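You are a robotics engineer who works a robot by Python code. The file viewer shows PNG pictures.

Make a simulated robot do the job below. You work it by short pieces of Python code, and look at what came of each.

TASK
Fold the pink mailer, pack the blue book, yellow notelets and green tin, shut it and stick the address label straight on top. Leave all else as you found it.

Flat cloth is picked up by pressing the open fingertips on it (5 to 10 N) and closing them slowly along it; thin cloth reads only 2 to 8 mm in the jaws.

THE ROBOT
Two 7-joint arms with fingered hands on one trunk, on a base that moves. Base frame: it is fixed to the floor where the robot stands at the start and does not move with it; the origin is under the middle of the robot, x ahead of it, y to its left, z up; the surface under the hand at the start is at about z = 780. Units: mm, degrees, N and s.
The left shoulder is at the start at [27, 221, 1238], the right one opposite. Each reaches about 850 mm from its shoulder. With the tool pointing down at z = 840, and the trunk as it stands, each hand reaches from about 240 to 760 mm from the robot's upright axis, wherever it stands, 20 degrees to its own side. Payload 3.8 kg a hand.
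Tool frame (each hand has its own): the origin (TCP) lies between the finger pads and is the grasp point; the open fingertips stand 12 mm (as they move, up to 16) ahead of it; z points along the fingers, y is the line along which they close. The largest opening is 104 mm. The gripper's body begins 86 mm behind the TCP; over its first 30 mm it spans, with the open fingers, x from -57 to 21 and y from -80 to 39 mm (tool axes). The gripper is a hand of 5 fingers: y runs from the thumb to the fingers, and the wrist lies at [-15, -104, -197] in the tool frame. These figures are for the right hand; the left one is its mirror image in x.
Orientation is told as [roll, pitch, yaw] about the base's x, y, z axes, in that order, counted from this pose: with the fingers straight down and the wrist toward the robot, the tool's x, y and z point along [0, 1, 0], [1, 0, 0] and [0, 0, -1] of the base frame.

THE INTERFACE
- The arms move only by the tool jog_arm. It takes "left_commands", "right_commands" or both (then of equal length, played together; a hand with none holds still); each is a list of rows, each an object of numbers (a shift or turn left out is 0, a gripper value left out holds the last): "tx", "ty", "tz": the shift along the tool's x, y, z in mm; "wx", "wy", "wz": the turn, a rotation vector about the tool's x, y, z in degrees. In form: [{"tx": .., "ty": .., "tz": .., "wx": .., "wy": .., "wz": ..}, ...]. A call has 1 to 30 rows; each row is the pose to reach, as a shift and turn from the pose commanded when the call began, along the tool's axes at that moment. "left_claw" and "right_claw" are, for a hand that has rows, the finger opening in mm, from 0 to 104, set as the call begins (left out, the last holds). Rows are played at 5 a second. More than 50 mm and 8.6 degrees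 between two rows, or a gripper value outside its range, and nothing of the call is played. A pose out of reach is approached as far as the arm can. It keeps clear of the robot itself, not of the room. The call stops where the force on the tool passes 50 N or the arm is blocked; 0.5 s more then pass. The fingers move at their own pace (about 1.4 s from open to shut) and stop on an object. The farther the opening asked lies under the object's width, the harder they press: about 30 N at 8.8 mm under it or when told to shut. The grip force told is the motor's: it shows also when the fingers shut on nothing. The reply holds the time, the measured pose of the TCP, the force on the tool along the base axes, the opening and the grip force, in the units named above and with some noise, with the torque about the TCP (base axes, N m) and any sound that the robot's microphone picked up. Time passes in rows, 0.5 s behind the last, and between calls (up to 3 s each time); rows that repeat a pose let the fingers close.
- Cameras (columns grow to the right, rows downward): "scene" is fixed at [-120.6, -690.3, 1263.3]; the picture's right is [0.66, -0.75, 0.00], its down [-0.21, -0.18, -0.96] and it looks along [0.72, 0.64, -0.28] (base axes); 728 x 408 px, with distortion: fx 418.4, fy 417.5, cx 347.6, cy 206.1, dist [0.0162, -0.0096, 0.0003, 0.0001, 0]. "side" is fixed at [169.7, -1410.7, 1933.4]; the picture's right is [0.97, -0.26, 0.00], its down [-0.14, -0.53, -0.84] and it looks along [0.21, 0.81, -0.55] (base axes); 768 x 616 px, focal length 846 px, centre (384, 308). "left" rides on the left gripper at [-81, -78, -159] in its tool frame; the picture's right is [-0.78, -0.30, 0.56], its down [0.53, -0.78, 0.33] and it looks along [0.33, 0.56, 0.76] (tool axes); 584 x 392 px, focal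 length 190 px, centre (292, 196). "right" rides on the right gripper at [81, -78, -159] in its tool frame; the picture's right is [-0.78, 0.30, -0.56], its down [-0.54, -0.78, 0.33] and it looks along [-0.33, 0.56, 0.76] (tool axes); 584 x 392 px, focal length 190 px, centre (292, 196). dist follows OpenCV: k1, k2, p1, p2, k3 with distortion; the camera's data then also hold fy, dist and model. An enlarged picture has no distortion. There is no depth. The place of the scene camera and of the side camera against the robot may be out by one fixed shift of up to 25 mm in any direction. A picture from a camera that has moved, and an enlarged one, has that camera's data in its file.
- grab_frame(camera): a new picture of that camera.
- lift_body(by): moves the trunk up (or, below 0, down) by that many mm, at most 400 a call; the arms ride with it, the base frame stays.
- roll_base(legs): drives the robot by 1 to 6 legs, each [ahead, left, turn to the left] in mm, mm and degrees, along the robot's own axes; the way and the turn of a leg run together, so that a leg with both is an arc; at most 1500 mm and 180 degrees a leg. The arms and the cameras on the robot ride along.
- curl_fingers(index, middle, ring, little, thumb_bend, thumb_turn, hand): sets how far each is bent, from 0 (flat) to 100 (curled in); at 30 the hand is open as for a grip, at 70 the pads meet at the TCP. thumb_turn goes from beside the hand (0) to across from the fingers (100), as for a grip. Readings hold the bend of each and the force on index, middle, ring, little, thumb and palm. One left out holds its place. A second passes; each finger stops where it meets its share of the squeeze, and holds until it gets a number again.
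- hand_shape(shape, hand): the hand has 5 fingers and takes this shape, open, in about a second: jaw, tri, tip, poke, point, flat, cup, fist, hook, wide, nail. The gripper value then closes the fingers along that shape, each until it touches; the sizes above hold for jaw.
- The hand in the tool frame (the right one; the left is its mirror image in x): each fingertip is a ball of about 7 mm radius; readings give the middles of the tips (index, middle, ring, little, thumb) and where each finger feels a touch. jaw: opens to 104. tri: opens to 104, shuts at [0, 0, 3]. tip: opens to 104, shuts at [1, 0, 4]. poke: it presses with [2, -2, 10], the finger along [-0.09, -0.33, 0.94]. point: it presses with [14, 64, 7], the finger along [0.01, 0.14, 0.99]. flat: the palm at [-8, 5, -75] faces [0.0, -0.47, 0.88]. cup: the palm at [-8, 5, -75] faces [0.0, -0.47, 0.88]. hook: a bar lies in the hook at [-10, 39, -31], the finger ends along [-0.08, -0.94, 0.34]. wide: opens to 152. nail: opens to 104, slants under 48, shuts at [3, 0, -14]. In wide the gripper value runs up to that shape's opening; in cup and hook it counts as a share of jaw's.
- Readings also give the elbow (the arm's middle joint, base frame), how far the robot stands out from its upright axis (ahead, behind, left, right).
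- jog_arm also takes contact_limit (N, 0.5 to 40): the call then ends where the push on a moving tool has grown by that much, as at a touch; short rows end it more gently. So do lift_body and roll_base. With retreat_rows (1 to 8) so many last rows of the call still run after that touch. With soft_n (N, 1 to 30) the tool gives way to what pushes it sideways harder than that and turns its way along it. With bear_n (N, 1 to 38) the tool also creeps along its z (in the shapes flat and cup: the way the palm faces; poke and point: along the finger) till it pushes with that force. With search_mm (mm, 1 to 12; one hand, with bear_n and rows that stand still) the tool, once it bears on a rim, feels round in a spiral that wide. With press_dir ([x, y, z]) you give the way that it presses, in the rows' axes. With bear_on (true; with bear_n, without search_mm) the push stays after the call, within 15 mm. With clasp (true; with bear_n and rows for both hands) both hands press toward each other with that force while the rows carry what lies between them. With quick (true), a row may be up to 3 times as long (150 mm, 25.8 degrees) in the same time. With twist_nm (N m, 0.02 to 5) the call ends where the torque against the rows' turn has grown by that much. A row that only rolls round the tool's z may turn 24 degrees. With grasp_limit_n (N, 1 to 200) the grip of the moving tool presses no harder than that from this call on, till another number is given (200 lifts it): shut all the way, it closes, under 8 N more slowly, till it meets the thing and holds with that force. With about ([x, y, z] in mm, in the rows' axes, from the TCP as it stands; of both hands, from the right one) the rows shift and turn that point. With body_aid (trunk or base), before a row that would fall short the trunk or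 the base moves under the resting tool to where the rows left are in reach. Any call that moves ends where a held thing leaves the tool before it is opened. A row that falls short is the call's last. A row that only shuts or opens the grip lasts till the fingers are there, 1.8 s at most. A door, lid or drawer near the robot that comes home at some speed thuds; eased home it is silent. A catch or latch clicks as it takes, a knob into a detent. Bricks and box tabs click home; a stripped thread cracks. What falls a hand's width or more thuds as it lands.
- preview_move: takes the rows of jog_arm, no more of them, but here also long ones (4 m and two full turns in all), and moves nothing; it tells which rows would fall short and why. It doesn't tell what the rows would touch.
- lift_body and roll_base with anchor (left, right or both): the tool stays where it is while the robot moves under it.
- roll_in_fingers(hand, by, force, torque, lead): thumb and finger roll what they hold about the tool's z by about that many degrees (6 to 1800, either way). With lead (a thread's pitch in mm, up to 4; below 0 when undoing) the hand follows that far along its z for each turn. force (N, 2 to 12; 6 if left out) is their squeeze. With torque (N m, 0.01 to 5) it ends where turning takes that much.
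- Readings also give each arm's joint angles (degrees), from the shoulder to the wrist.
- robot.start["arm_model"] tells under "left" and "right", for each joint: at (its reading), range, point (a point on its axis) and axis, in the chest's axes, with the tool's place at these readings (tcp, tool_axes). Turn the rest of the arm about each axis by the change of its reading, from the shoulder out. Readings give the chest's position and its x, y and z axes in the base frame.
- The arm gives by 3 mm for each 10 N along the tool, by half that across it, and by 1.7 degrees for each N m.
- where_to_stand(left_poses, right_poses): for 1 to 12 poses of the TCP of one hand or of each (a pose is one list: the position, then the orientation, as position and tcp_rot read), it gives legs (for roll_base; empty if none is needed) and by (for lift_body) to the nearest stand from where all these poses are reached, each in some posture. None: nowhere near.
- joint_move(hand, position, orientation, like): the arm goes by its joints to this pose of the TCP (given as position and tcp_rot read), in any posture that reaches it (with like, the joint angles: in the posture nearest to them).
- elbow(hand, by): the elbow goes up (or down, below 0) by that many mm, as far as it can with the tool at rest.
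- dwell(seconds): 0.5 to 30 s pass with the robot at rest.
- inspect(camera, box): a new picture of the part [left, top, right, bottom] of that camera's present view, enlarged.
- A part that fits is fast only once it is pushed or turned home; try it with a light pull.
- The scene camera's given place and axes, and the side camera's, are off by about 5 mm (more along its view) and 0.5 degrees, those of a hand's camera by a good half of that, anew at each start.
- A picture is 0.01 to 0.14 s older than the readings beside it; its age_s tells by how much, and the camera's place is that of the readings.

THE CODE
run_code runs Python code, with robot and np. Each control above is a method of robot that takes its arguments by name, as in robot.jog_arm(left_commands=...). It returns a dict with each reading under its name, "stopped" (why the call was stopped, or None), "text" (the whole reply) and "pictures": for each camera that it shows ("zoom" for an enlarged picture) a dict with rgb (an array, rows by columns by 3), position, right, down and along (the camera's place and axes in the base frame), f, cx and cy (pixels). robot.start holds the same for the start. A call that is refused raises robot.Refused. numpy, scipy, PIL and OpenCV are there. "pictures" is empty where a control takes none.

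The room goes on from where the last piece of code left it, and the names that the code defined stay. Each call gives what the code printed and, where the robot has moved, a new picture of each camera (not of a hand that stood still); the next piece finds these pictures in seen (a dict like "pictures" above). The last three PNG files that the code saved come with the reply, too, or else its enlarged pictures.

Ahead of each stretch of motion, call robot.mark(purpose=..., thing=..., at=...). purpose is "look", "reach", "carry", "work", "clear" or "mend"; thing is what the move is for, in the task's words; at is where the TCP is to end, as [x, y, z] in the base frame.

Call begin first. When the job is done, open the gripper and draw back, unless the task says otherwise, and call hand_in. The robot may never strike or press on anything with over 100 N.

Request:
begin()

```text
The code runs in /workdir/runs/start0.
t: 0.0
left_position: [470.8, 157.7, 1072.5]
left_tcp_rot: [0.1, 0.0, -0.1]
left_force: [0.6, 0.3, -0.2]
left_wrist_torque: [0.0, 0.02, 0.01]
left_finger_gap: 103.8
left_gripper_force: 0.2
left_shape: jaw
left_bend: [30.0, 30.0, 30.0, 30.0, 30.0, 97.0]
left_finger forces: [0.0, 0.1, 0.0, 0.1, 0.0, 0.1]
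left_fingertips: [[-6.2, 57.7, 3.5], [10.8, 58.8, 3.8], [27.6, 60.0, -0.7], [43.4, 57.2, -18.9], [0.6, -59.0, 1.5]]
left_joint angles: [34.0, 10.5, -13.4, 123.9, 9.5, -115.0, 18.7]
left_elbow: [200.3, 267.7, 1003.0]
right_position: [439.9, -196.1, 1001.0]
right_tcp_rot: [0.1, 0.1, -0.2]
right_force: [-0.3, -0.2, 0.1]
right_wrist_torque: [0.01, 0.0, 0.01]
right_finger_gap: 103.4
right_gripper_force: 0.0
right_shape: jaw
right_bend: [30.0, 30.0, 30.0, 30.0, 30.0, 97.0]
right_finger forces: [0.0, 0.1, 0.1, 0.0, 0.0, 0.0]
right_fingertips: [[6.6, 57.8, 3.1], [-11.3, 58.9, 4.1], [-28.3, 59.0, -0.2], [-42.9, 57.8, -18.6], [-0.4, -59.2, 2.1]]
right_joint angles: [60.9, 67.6, -63.4, 131.4, 46.1, -77.0, 63.0]
right_elbow: [148.9, -479.9, 1175.8]
trunk travel left (down, up): [-311.0, 145.0]
robot x, y, heading: [0.9, 1.5, 0.0]
stands out: [547.0, 331.0, 325.0, 552.0]
chest position: [-11.9, 0.2, 1240.4]
chest axes: [[0.9984, 0.0, -0.0574], [0.0, 1.0, 0.0], [0.0574, 0.0, 0.9984]]
at 0 s; pictures: scene, right, left, side
```

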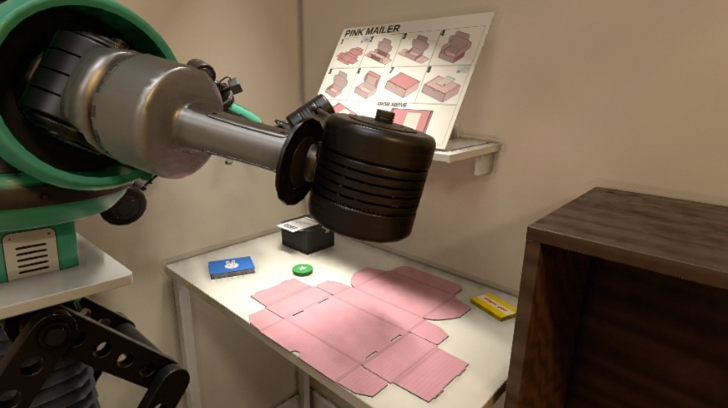

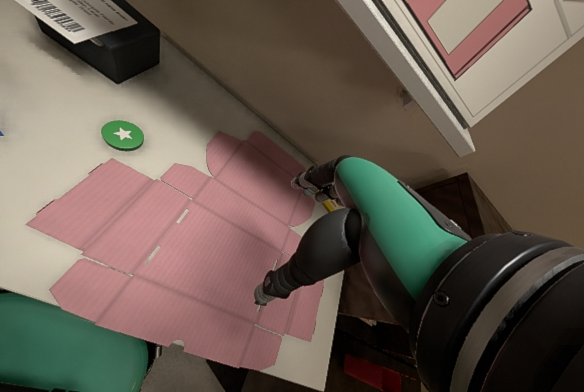

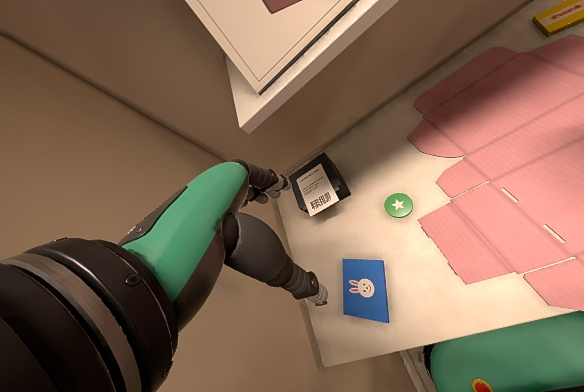

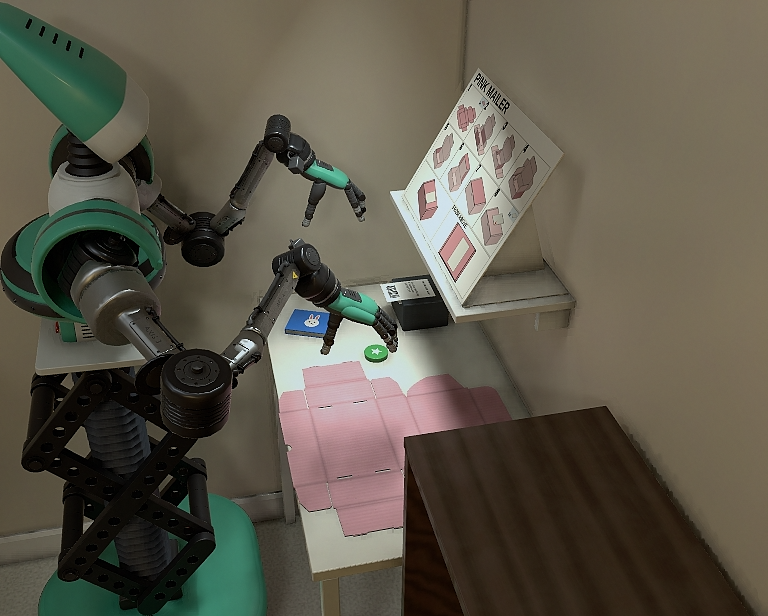

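```python
from PIL import Image
import cv2, os
def save(img,name):
    Image.fromarray(np.asarray(img).astype(np.uint8)).save(name)
r=robot.inspect(camera='scene',box=[310,5,500,150]); save(r['pictures']['zoom']['rgb'],'a.png'); print(r['text']); print(r['pictures']['zoom']['rgb'].shape)
r=robot.inspect(camera='side',box=[390,60,580,310]); save(r['pictures']['zoom']['rgb'],'b.png')
r=robot.inspect(camera='scene',box=[230,245,490,408]); save(r['pictures']['zoom']['rgb'],'c.png')
print(robot.start.keys())
print(robot.start['arm_model'])
```

```text
2.82 times; it has an f, cx and cy of its own
(409, 728, 3)
dict_keys(['stopped', 'text', 't', 'left_position', 'left_tcp_rot', 'left_force', 'left_wrist_torque', 'left_finger_gap', 'left_gripper_force', 'left_shape', 'left_bend', 'left_finger forces', 'left_fingertips', 'left_joint angles', 'left_elbow', 'right_position', 'right_tcp_rot', 'right_force', 'right_wrist_torque', 'right_finger_gap', 'right_gripper_force', 'right_shape', 'right_bend', 'right_finger forces', 'right_fingertips', 'right_joint angles', 'right_elbow', 'trunk travel left (down, up)', 'robot x, y, heading', 'stands out', 'chest position', 'chest axes', 'pictures', 'arm_model'])
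{'left': {'at': [34.03, 10.46, -13.42, 123.9, 9.54, -115.02, 18.72], 'range': [[-66.0, 170.0], [-23.0, 147.0], [-147.0, 147.0], [2.0, 144.0], [-164.0, 164.0], [-115.0, 115.0], [-172.0, 172.0]], 'point': [[39.8, 152.1, 0.2], [39.8, 221.2, 0.2], [88.0, 237.1, -71.2], [225.0, 267.4, -222.7], [292.3, 237.6, -142.2], [377.4, 172.8, 53.5], [412.9, 172.8, 11.6]], 'axis': [[0.0, -1.0, 0.0], [0.8287, 0.0, 0.5598], [-0.5504, -0.1816, 0.8149], [-0.0935, -0.9565, -0.2763], [-0.3816, 0.2907, -0.8774], [-0.2447, -0.9472, -0.2074], [-0.6464, -0.0001, 0.763]], 'slides': [False, False, False, False, False, False, False], 'tcp': [492.9, 157.8, -137.4], 'tool_axes': [[-0.0002, 1.0, 0.0], [0.9984, 0.0002, 0.057], [0.057, 0.0, -0.9984]]}, 'right': {'at': [60.87, 67.57, -63.42, 131.43, 46.13, -76.97, 63.01], 'range': [[-66.0, 170.0], [-23.0, 147.0], [-147.0, 147.0], [2.0, 144.0], [-164.0, 164.0], [-115.0, 115.0], [-172.0, 172.0]], 'point': [[39.8, -152.0, 0.3], [39.8, -221.0, 0.3], [69.0, -302.0, -16.0], [164.9, -480.9, -54.3], [241.5, -403.7, -46.6], [349.5, -210.2, -21.1], [385.0, -210.2, -63.1]], 'axis': [[0.0, -1.0, 0.0], [-0.4866, 0.0, -0.8736], [0.3333, -0.9244, -0.1856], [0.0739, -0.1706, 0.9826], [0.4842, 0.8675, 0.1142], [0.6798, -0.4552, 0.5751], [0.6459, 0.0, -0.7634]], 'slides': [False, False, False, False, False, False, False], 'tcp': [464.9, -195.2, -212.2], 'tool_axes': [[0.0011, 1.0, 0.0009], [0.9984, -0.0012, 0.0564], [0.0564, 0.0009, -0.9984]]}}
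at 0 s; pictures: a.png, b.png, c.png
```

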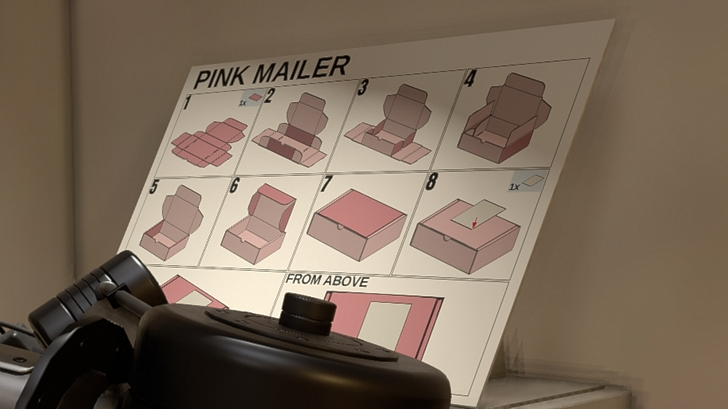

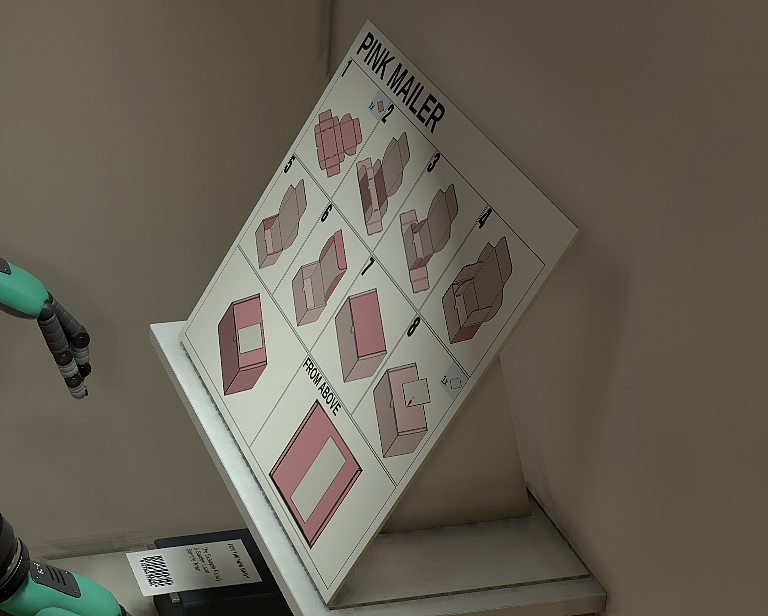

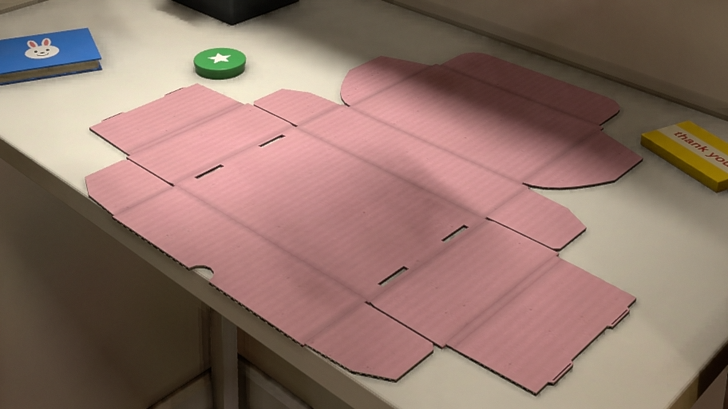

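```python
r=robot.inspect(camera='scene',box=[330,30,420,85]); save(cv2.resize(r['pictures']['zoom']['rgb'],None,fx=1.6,fy=1.6,interpolation=cv2.INTER_CUBIC),'a.png'); print(r['text'])
r=robot.inspect(camera='scene',box=[395,20,485,75]); save(cv2.resize(r['pictures']['zoom']['rgb'],None,fx=1.6,fy=1.6,interpolation=cv2.INTER_CUBIC),'b.png')
r=robot.inspect(camera='scene',box=[315,60,475,135]); save(cv2.resize(r['pictures']['zoom']['rgb'],None,fx=1.6,fy=1.6,interpolation=cv2.INTER_CUBIC),'c.png')
```

```text
7.44 times; it has an f, cx and cy of its own
at 0 s; pictures: a.png, b.png, c.png
```

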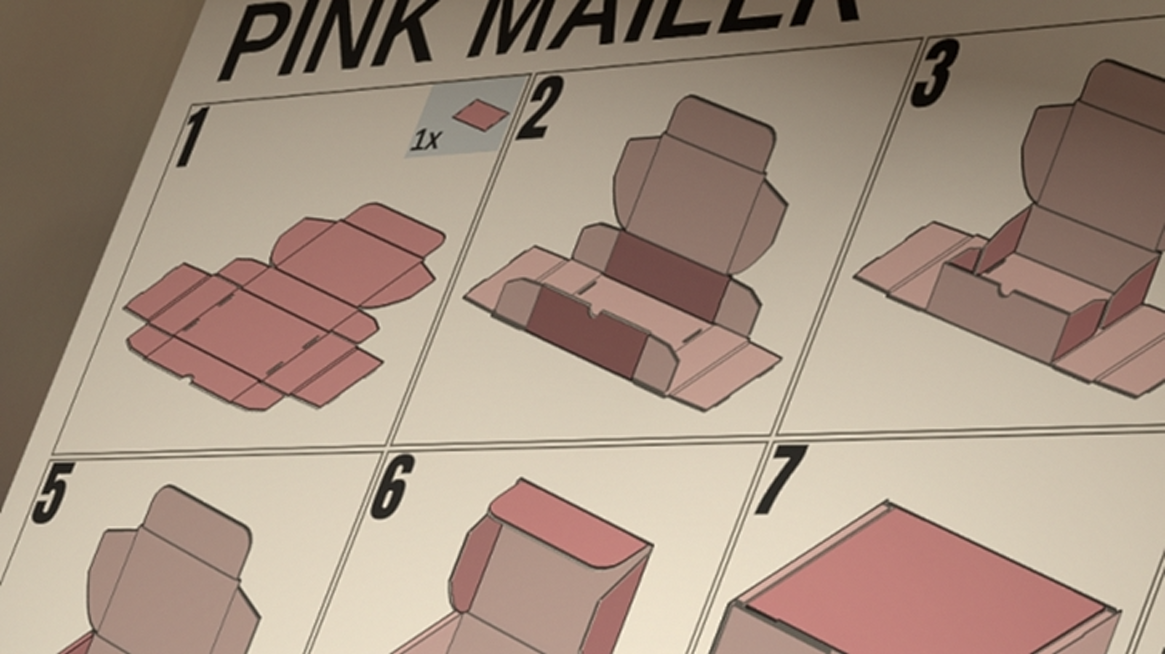

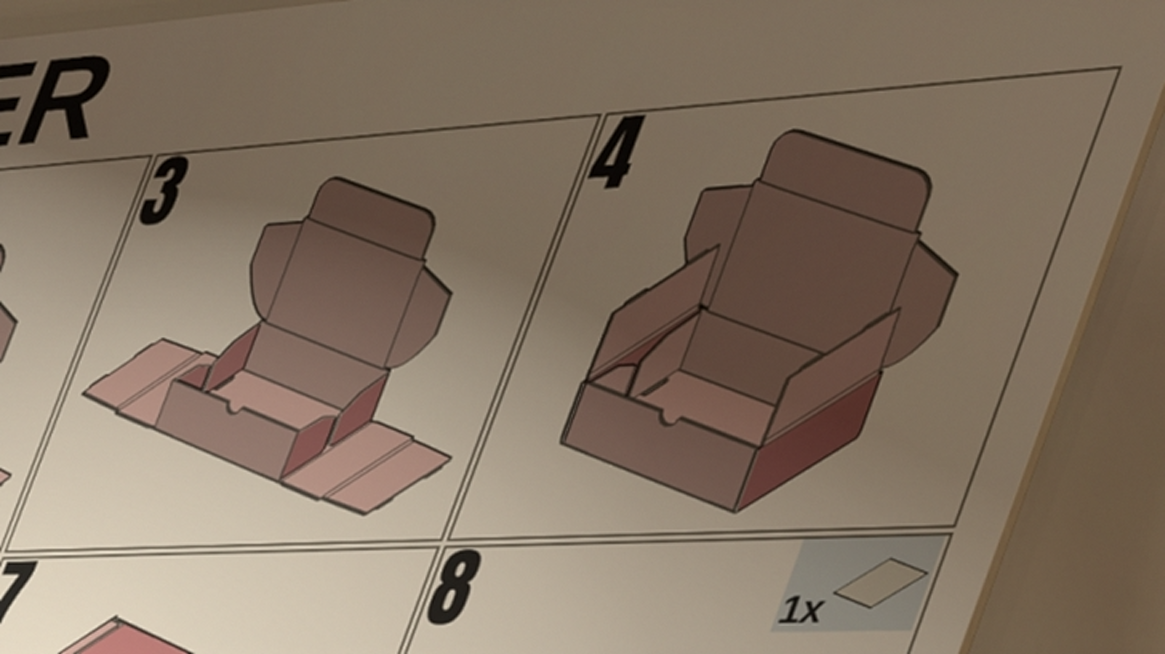

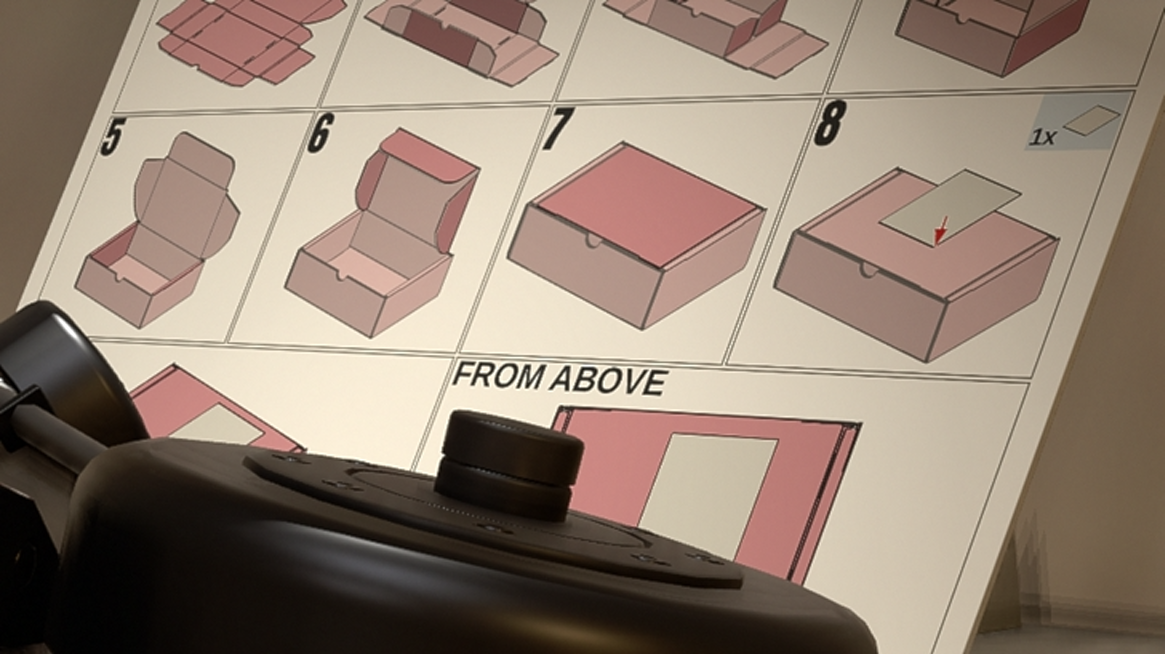

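```python
import numpy as np
P0=robot.start['pictures']
for k,v in P0.items():
    print(k,{a:(b if a!='rgb' else b.shape) for a,b in v.items()})
def proj(pic,P):
    P=np.asarray(P,float)
    d=P-np.array(pic['position'])
    x=d@np.array(pic['right']); y=d@np.array(pic['down']); z=d@np.array(pic['along'])
    x=x/z;y=y/z
    if pic.get('dist') is not None:
        k1,k2,p1,p2,k3=pic['dist']; r2=x*x+y*y
        rad=1+k1*r2+k2*r2**2+k3*r2**3
        x,y=x*rad+2*p1*x*y+p2*(r2+2*x*x), y*rad+p1*(r2+2*y*y)+2*p2*x*y
    fy=pic.get('fy',pic['f']) or pic['f']
    u=pic['f']*x+pic['cx']; v=fy*y+pic['cy']
    u=np.where(z>0,u,-1e4); v=np.where(z>0,v,-1e4)
    return np.stack([u,v],-1)
def ray(pic,u,v):
    fy=pic.get('fy',pic['f']) or pic['f']
    x=(u-pic['cx'])/pic['f']; y=(v-pic['cy'])/fy
    if pic.get('dist') is not None:
        k1,k2,p1,p2,k3=pic['dist']; x0,y0=x,y
        for i in range(10):
            r2=x*x+y*y; rad=1+k1*r2+k2*r2**2+k3*r2**3
            x,y=(x0-(2*p1*x*y+p2*(r2+2*x*x)))/rad,(y0-(p1*(r2+2*y*y)+2*p2*x*y))/rad
    d=x*np.array(pic['right'])+y*np.array(pic['down'])+np.array(pic['along'])
    return np.array(pic['position'],float), d/np.linalg.norm(d)
def onz(pic,u,v,z):
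    o,d=ray(pic,u,v); return o+d*(z-o[2])/d[2]
def tri(obs):
    A=np.zeros((3,3));b=np.zeros(3)
    rs=[ray(*o) for o in obs]
    for o,d in rs:
        M=np.eye(3)-np.outer(d,d);A+=M;b+=M@o
    p=np.linalg.solve(A,b)
    return p,[round(float(np.linalg.norm(np.cross(p-o,d))),1) for o,d in rs]
def ortho(pic,z,xr=(200,800),yr=(-450,550),s=1.2,grid=50):
    # up = +x, left = +y
    H=int((xr[1]-xr[0])*s);W=int((yr[1]-yr[0])*s)
    X=xr[1]-np.arange(H)/s; Y=yr[1]-np.arange(W)/s
    XX,YY=np.meshgrid(X,Y,indexing='ij')
    uv=proj(pic,np.stack([XX,YY,np.full_like(XX,z)],-1)).astype(np.float32)
    im=cv2.remap(np.ascontiguousarray(pic['rgb']).astype(np.uint8),uv[...,0],uv[...,1],cv2.INTER_CUBIC)
    if grid:
        ov=im.copy()
        for x in range(int(np.ceil(xr[0]/grid)*grid),int(xr[1]),grid):
            r=int(round((xr[1]-x)*s)); cv2.line(ov,(0,r),(W,r),(0,255,255),1); cv2.putText(im,str(x),(2,r-2),0,0.4,(255,255,0),1);cv2.putText(ov,str(x),(2,r-2),0,0.4,(255,255,0),1)
        for y in range(int(np.ceil(yr[0]/grid)*grid),int(yr[1]),grid):
            c=int(round((yr[1]-y)*s)); cv2.line(ov,(c,0),(c,H),(0,255,255),1); cv2.putText(im,str(y),(c+2,12),0,0.4,(255,255,0),1);cv2.putText(ov,str(y),(c+2,12),0,0.4,(255,255,0),1)
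        im=cv2.addWeighted(im,0.75,ov,0.25,0)
    return im
save(ortho(P0['right'],782),'a.png');save(ortho(P0['left'],782),'b.png');save(ortho(P0['scene'],782),'c.png')
```

```text
scene {'position': array([-120.6, -690.3, 1263.3]), 'right': array([ 0.6634, -0.7483,  0.    ]), 'down': array([-0.2069, -0.1835, -0.961 ]), 'along': array([ 0.7191,  0.6375, -0.2765]), 'f': 418.4, 'cx': 347.6, 'cy': 206.1, 'fy': 417.5, 'dist': array([ 0.0162, -0.0096,  0.0003,  0.0001,  0.    ]), 'model': 'radial', 'age_s': 0.076, 'rgb': (408, 728, 3)}
right {'position': array([ 360.8, -114.6, 1160.3]), 'right': array([ 0.2954, -0.7773,  0.5555]), 'down': array([-0.7782, -0.5331, -0.332 ]), 'along': array([ 0.5543, -0.3341, -0.7623]), 'f': 189.6, 'cx': 292.0, 'cy': 196.0, 'age_s': 0.016, 'rgb': (392, 584, 3)}
left {'position': array([ 393.9,   76.5, 1233.5]), 'right': array([-0.2969, -0.7759, -0.5566]), 'down': array([-0.7763,  0.5355, -0.3325]), 'along': array([ 0.5561,  0.3333, -0.7614]), 'f': 189.6, 'cx': 292.0, 'cy': 196.0, 'age_s': 0.017, 'rgb': (392, 584, 3)}
side {'position': array([  169.7, -1410.7,  1933.4]), 'right': array([ 0.9664, -0.257 ,  0.    ]), 'down': array([-0.1413, -0.5314, -0.8352]), 'along': array([ 0.2146,  0.8072, -0.5499]), 'f': 846.2, 'cx': 384.0, 'cy': 308.0, 'age_s': 0.059, 'rgb': (616, 768, 3)}
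at 0 s; pictures: a.png, b.png, c.png
```

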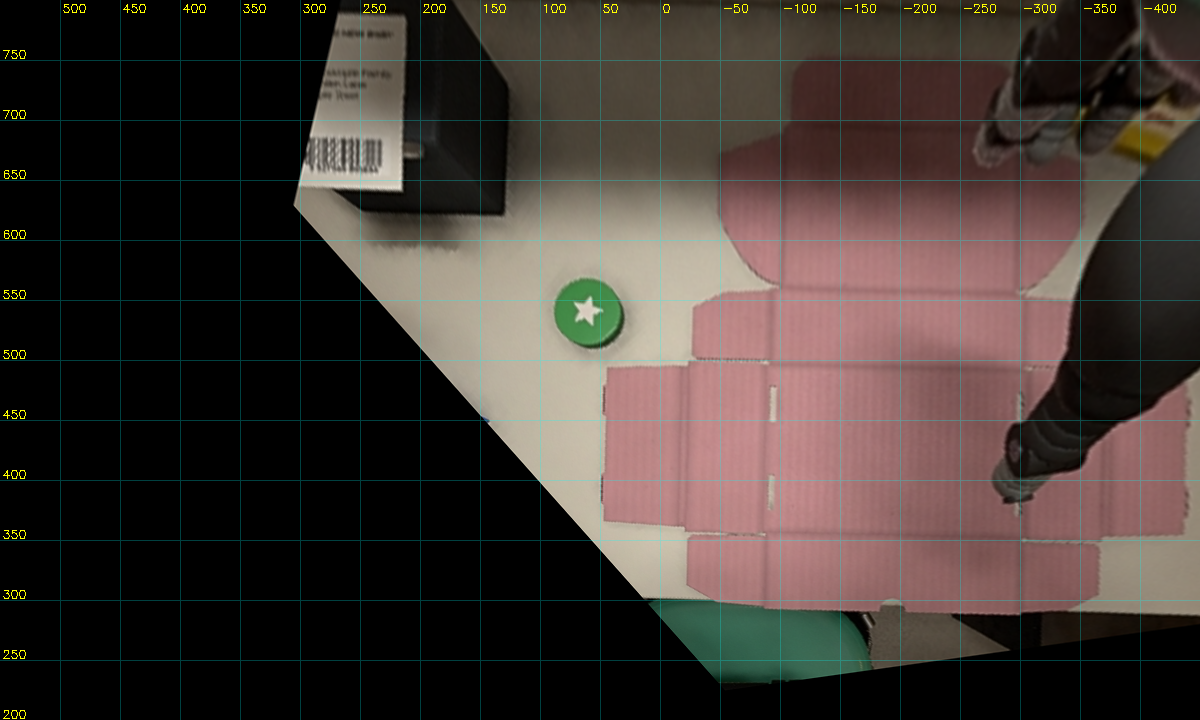

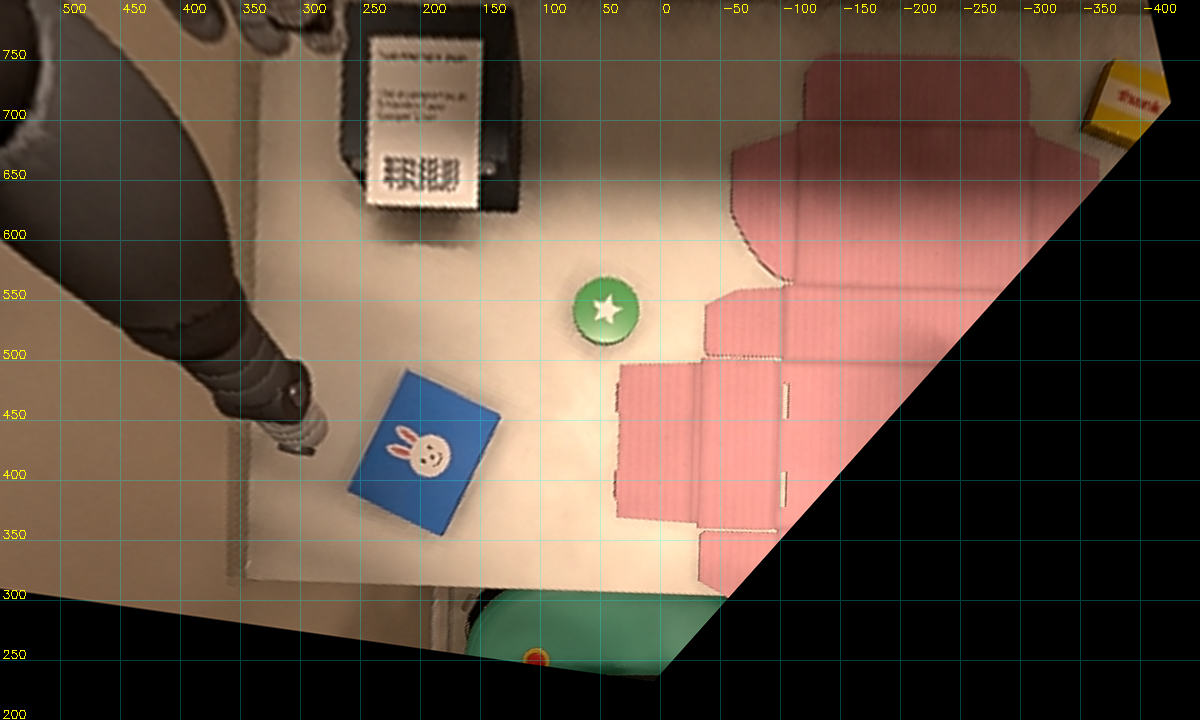

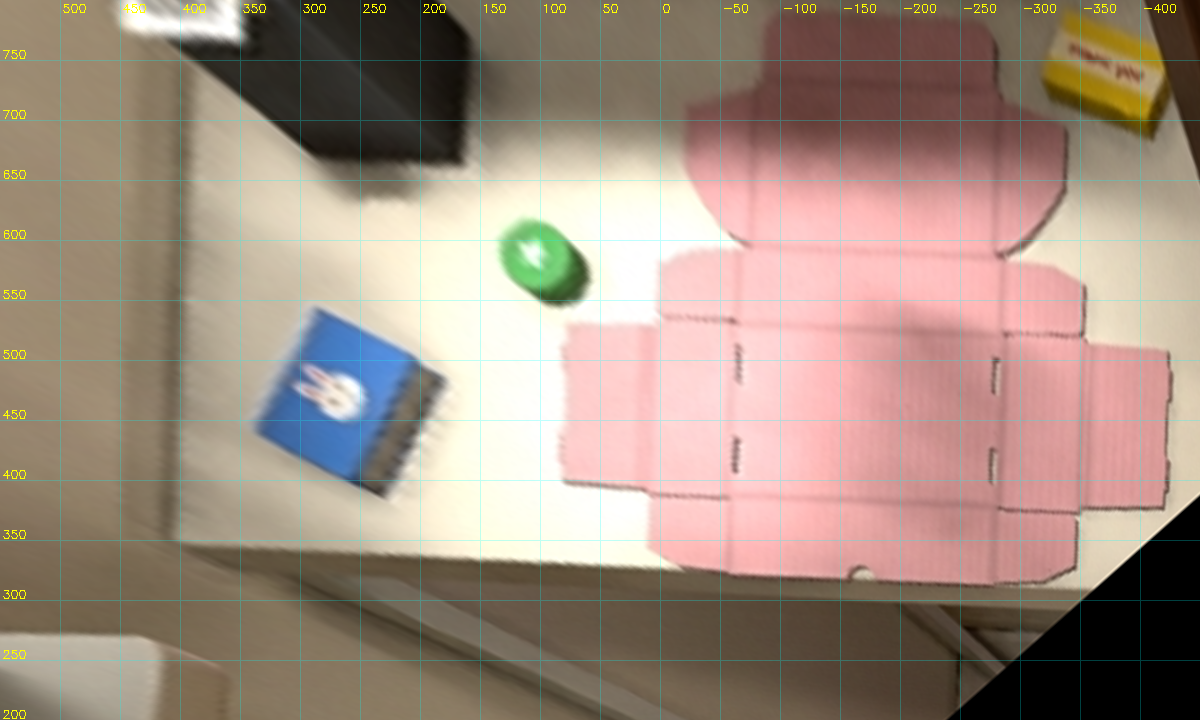

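```python
def zoom(cam,box):
    r=robot.inspect(camera=cam,box=[int(b) for b in box]); return r['pictures']['zoom']
def hires(cam,box,z=3):
    # tile of zooms -> list of pics
    W,H={'scene':(728,408),'side':(768,616),'left':(584,392),'right':(584,392)}[cam]
    tw,th=int(W/z),int(H/z)
    nx=max(1,int(np.ceil((box[2]-box[0]-6)/(tw-6))));ny=max(1,int(np.ceil((box[3]-box[1]-6)/(th-6))))
    out=[]
    for i in range(nx):
        for j in range(ny):
            l=box[0]+(0 if nx==1 else i*(box[2]-box[0]-tw)/(nx-1)); t=box[1]+(0 if ny==1 else j*(box[3]-box[1]-th)/(ny-1))
            l=int(max(0,min(W-tw,l)));t=int(max(0,min(H-th,t)))
            out.append(zoom(cam,[l,t,l+tw,t+th]))
    return out
def orthoN(pics,z,xr=(200,800),yr=(-450,550),s=1.2,grid=50):
    H=int((xr[1]-xr[0])*s);W=int((yr[1]-yr[0])*s)
    X=xr[1]-np.arange(H)/s; Y=yr[1]-np.arange(W)/s
    XX,YY=np.meshgrid(X,Y,indexing='ij'); PP=np.stack([XX,YY,np.full_like(XX,z)],-1)
    im=np.zeros((H,W,3),np.uint8); best=np.zeros((H,W))
    for pic in pics:
        uv=proj(pic,PP).astype(np.float32); h,w=pic['rgb'].shape[:2]
        m=np.minimum(np.minimum(uv[...,0],w-1-uv[...,0]),np.minimum(uv[...,1],h-1-uv[...,1]))
        t=cv2.remap(np.ascontiguousarray(pic['rgb']).astype(np.uint8),uv[...,0],uv[...,1],cv2.INTER_CUBIC)
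        sel=m>best; im[sel]=t[sel]; best[sel]=m[sel]
    if grid:
        ov=im.copy()
        for x in range(int(np.ceil(xr[0]/grid)*grid),int(xr[1]),grid):
            r=int(round((xr[1]-x)*s)); cv2.line(ov,(0,r),(W,r),(0,255,255),1); cv2.putText(im,str(x),(2,r-2),0,0.4,(255,255,0),1);cv2.putText(ov,str(x),(2,r-2),0,0.4,(255,255,0),1)
        for y in range(int(np.ceil(yr[0]/grid)*grid),int(yr[1]),grid):
            c=int(round((yr[1]-y)*s)); cv2.line(ov,(c,0),(c,H),(0,255,255),1); cv2.putText(im,str(y),(c+2,12),0,0.4,(255,255,0),1);cv2.putText(ov,str(y),(c+2,12),0,0.4,(255,255,0),1)
        im=cv2.addWeighted(im,0.8,ov,0.2,0)
    return im
T0={}
T0['right']=hires('right',[0,0,400,392],3)
T0['left']=hires('left',[270,0,584,392],3)
T0['scene']=hires('scene',[160,200,530,408],4)
T0['side']=hires('side',[260,260,540,590],4)
print({k:len(v) for k,v in T0.items()})
print({a:(b if a!='rgb' else b.shape) for a,b in T0['scene'][0].items()})
kw=dict(xr=(260,800),yr=(-480,120),s=2,grid=0)
save(orthoN(T0['right'],782,**kw),'a.png');save(orthoN(T0['scene'],782,xr=(290,830),yr=(-460,140),s=2,grid=0),'b.png');save(orthoN(T0['side'],782,**kw),'c.png')
```

```text
{'right': 12, 'left': 8, 'scene': 9, 'side': 6}
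{'position': array([-120.6, -690.3, 1263.3]), 'right': array([ 0.6634, -0.7483,  0.    ]), 'down': array([-0.2069, -0.1835, -0.961 ]), 'along': array([ 0.7191,  0.6375, -0.2765]), 'f': 1673.8, 'cx': 749.3, 'cy': 24.6, 'age_s': 0.076, 'rgb': (409, 728, 3)}
at 0 s; pictures: a.png, b.png, c.png
```

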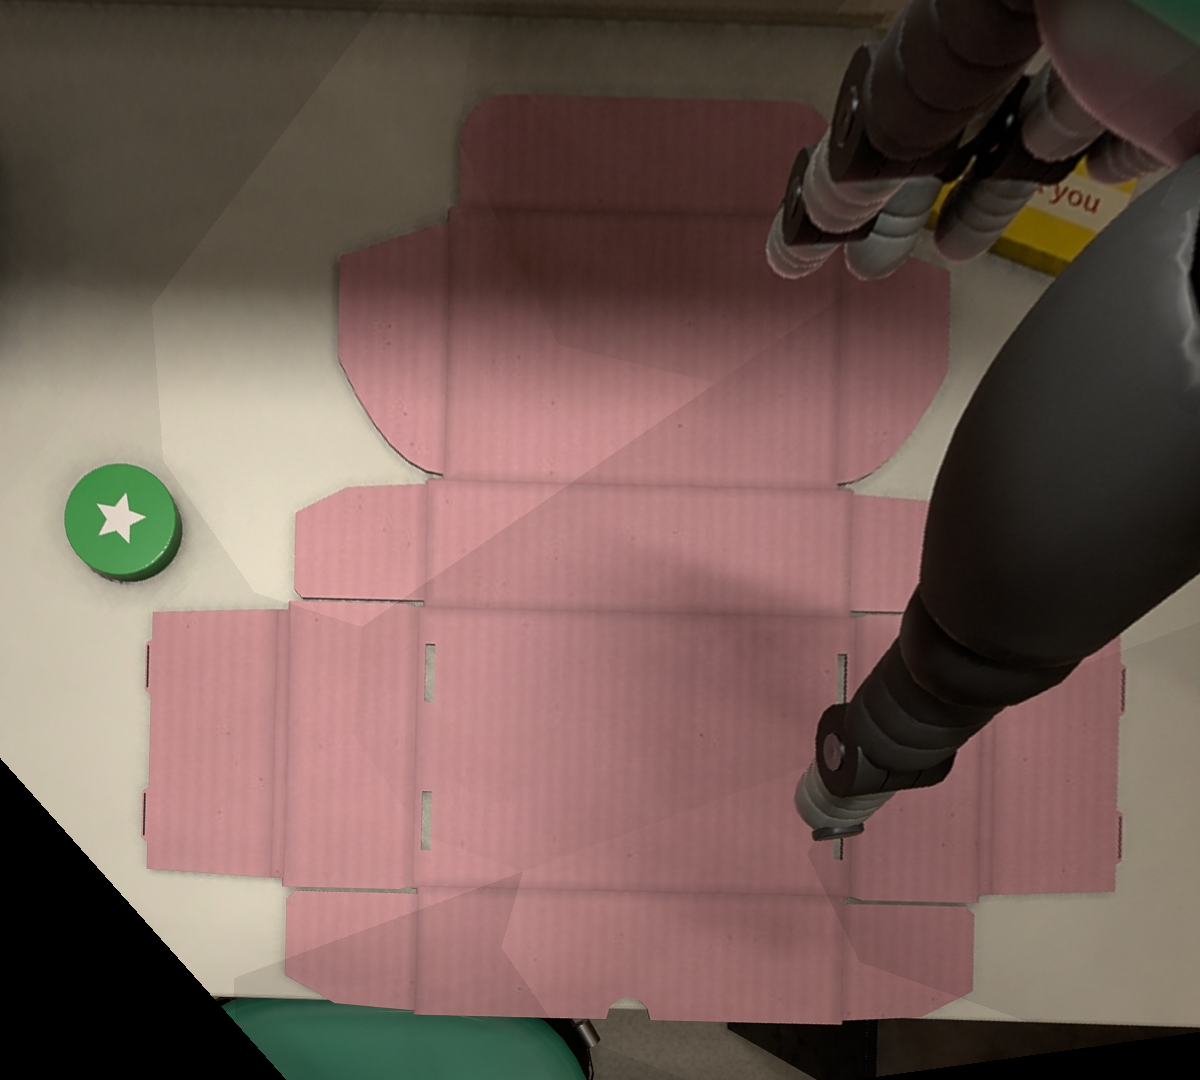

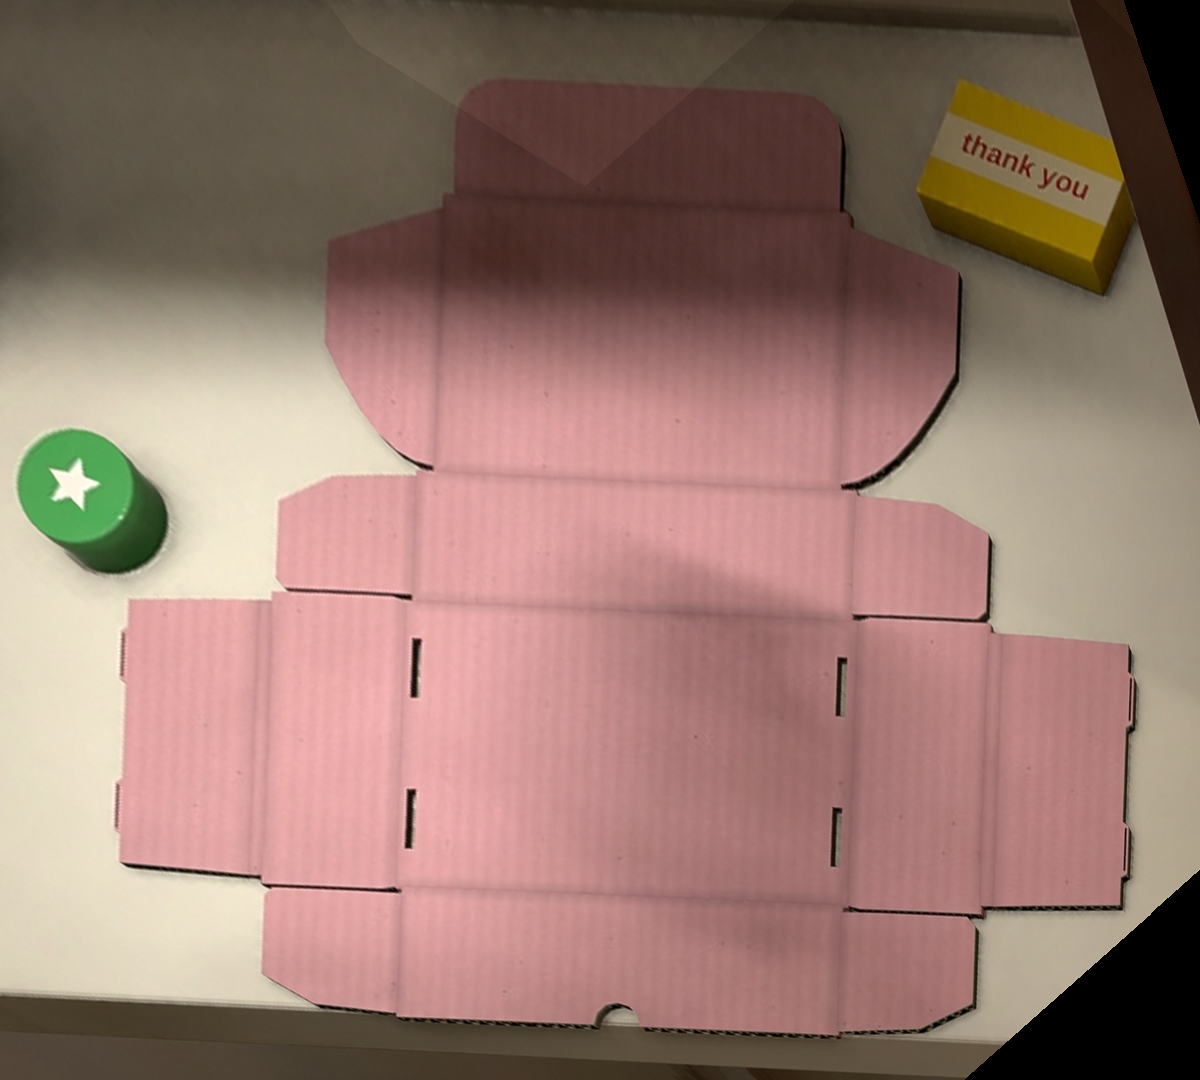

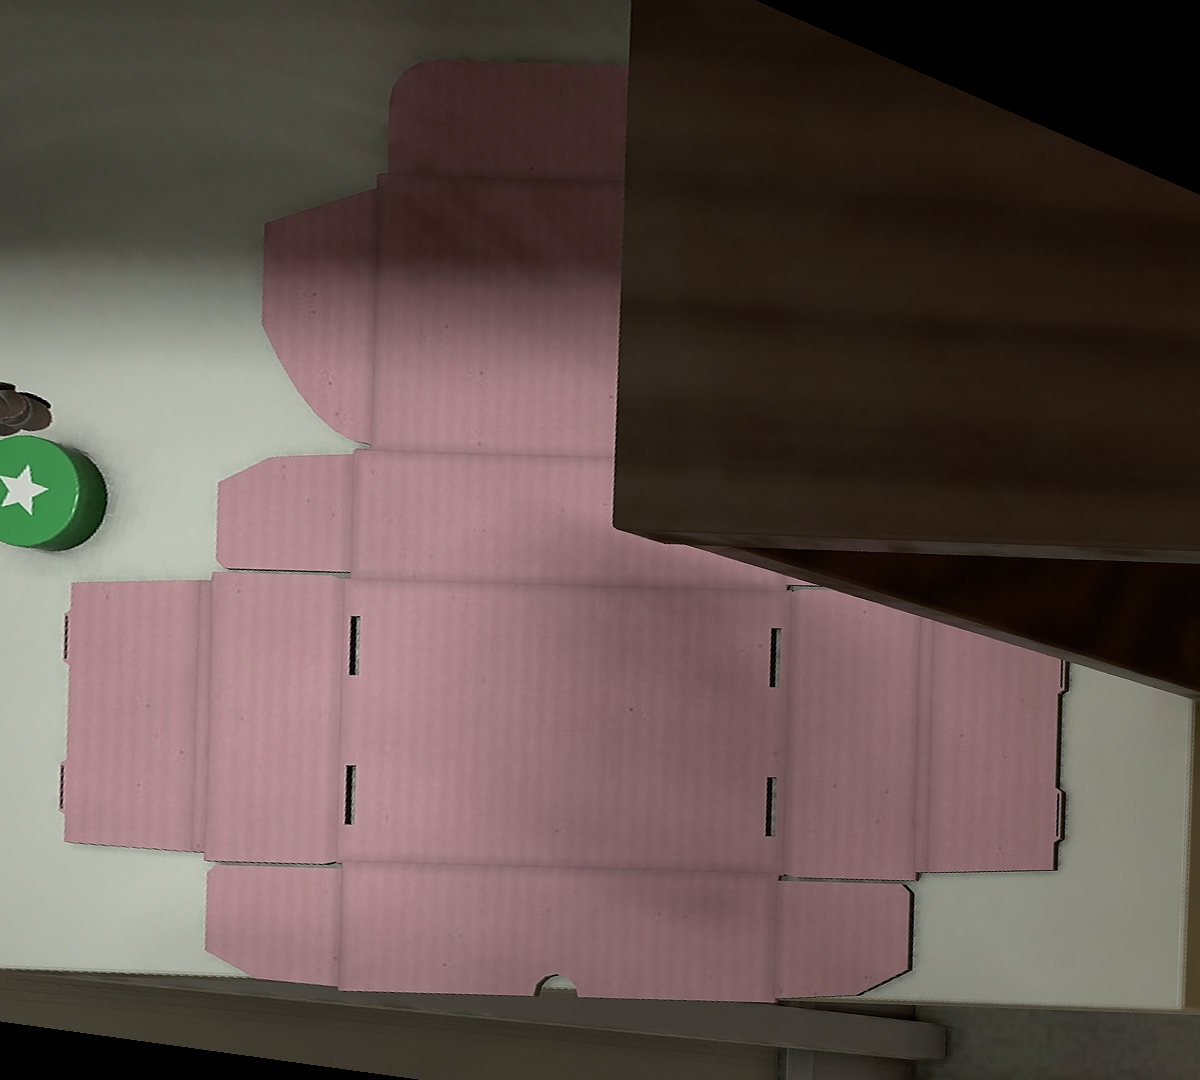

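```python
save(orthoN(T0['left'],782,**kw),'a.png');save(orthoN(T0['left'],782,xr=(280,820),yr=(-100,400),s=2,grid=0),'b.png');save(orthoN(T0['scene'],782,xr=(300,900),yr=(-50,480),s=2,grid=0),'c.png')
```

```text
at 0 s; pictures: a.png, b.png, c.png
```

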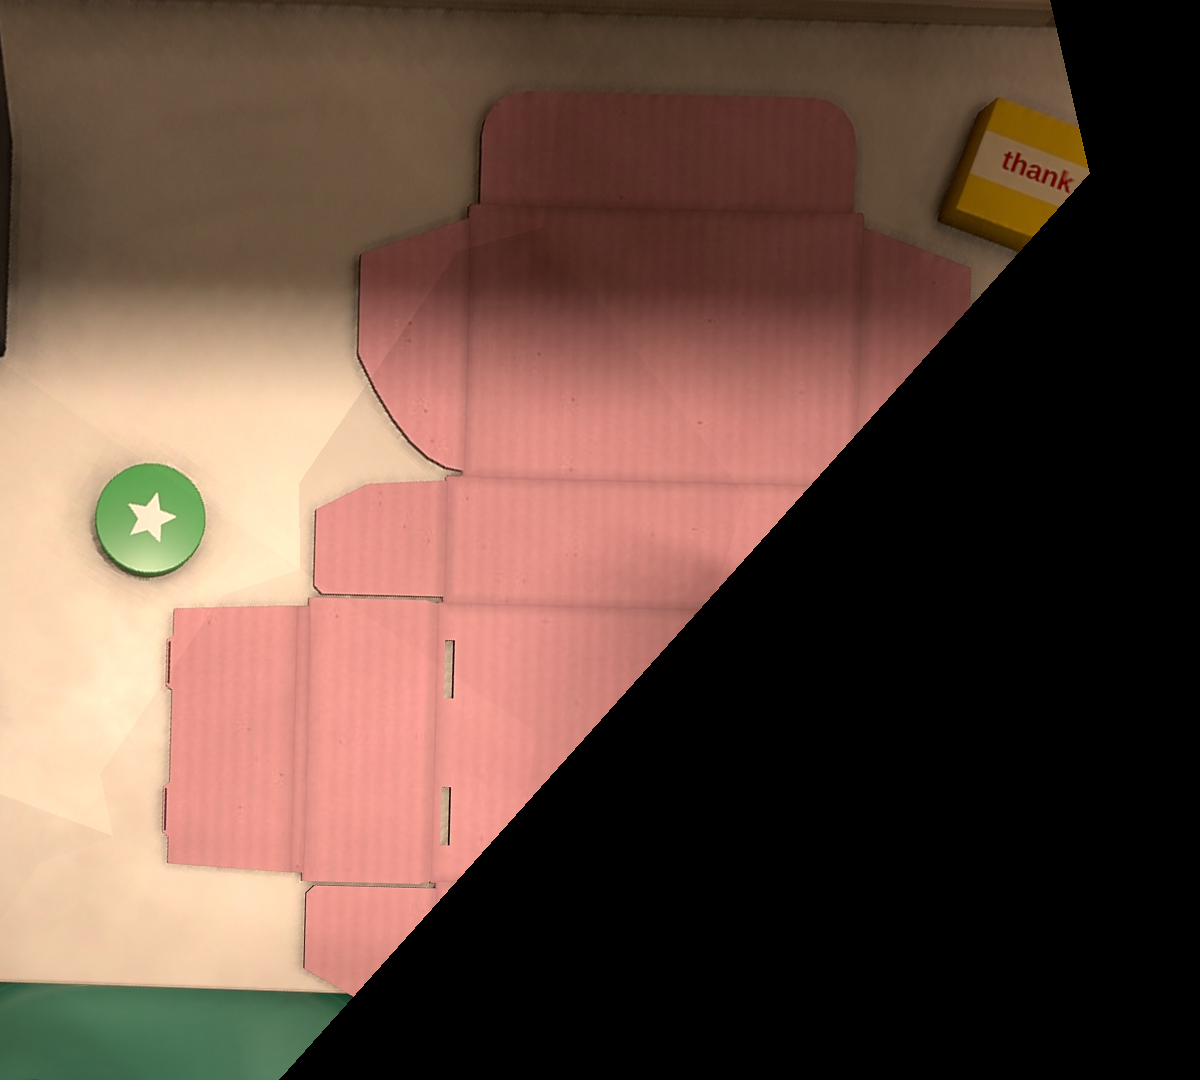

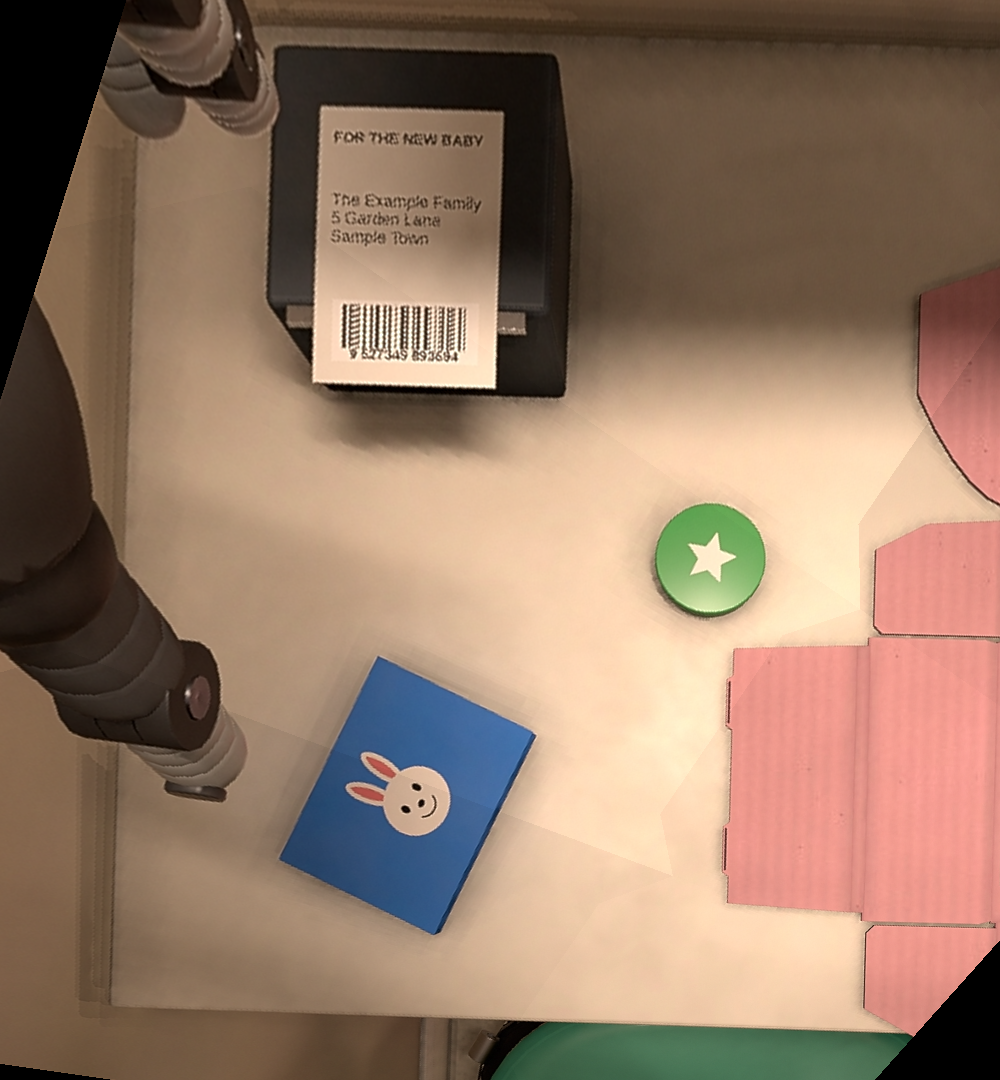

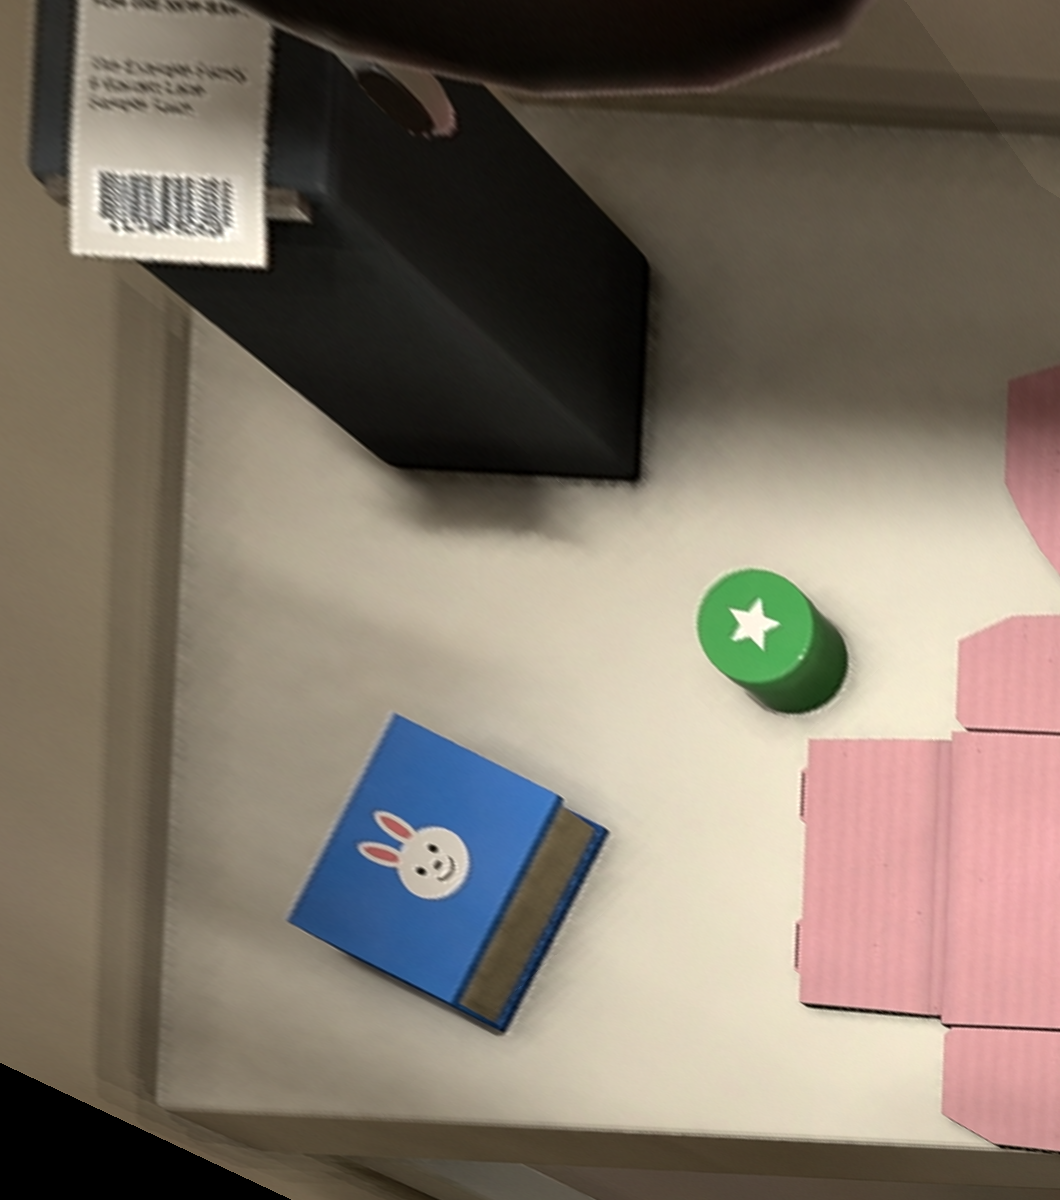

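```python
from scipy.optimize import least_squares
from scipy.spatial.transform import Rotation as Rot
def o2w(cam,c,r):
    if cam=='scene': return np.array([830-r/2,140-c/2,782.])
    return np.array([800-r/2,120-c/2,782.])
obs={
'A':dict(right=(153,612),left=(174,608),scene=(129,600),side=(72,582)),
'B':dict(right=(147,868),left=(167,862),scene=(121,861),side=(65,841)),
'C':dict(right=(340,256),left=(361,254),scene=(329,240),side=(265,223)),
'D':dict(right=(339,360),left=(359,354),scene=(325,343),side=(262,324)),
'E':dict(right=(449,208),left=(470,204),scene=(443,194),side=(378,173)),
'F':dict(right=(950,271),left=(971,267),scene=(959,272)),
'G':dict(right=(701,735),scene=(696,737),side=(632,710)),
'H':dict(right=(680,426),left=(700,423),scene=(679,421),side=(610,397)),
'I':dict(right=(261,779),left=(282,775),scene=(239,773),side=(182,752)),
'J':dict(right=(415,1014),scene=(398,1016),side=(339,990)),
'K':dict(right=(842,1023),scene=(839,1035),side=(776,1001)),
'L':dict(right=(1115,891),scene=(1121,906),side=(1054,869)),
'M':dict(right=(296,512),left=(316,509),scene=(279,499),side=(219,482)),
'star':dict(right=(121,518),left=(152,517),scene=(73,484),side=(22,489)),
}
OBS=[(k,c,o2w(c,*p)) for k,v in obs.items() for c,p in v.items()]
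def l2(c,r): return np.array([820-r/2,400-c/2,782.])
def s2(c,r): return np.array([900-r/2,480-c/2,782.])
OBS+=[('bk1','left',l2(379,656)),('bk1','scene',s2(394,713)),('bk2','left',l2(279,859)),('bk2','scene',s2(288,920)),('bk3','left',l2(531,733)),('bk3','scene',s2(563,798)),('bk4','left',l2(434,934)),('bk4','scene',s2(453,1002)),
('lab1','left',l2(313,382)),('lab1','scene',s2(71,255)),('lab2','left',l2(496,388)),('lab2','scene',s2(268,268)),('tc','left',l2(112,1006)),('tc','scene',s2(158,1103))]
r=zoom('side',[270,225,420,365]); save(r['rgb'],'a.png'); ZS1=r
r=zoom('side',[250,105,400,240]); save(r['rgb'],'b.png'); ZS2=r
r=zoom('right',[240,140,380,320]); save(r['rgb'],'c.png'); ZR1=r
```

```text
at 0 s; pictures: a.png, b.png, c.png
```

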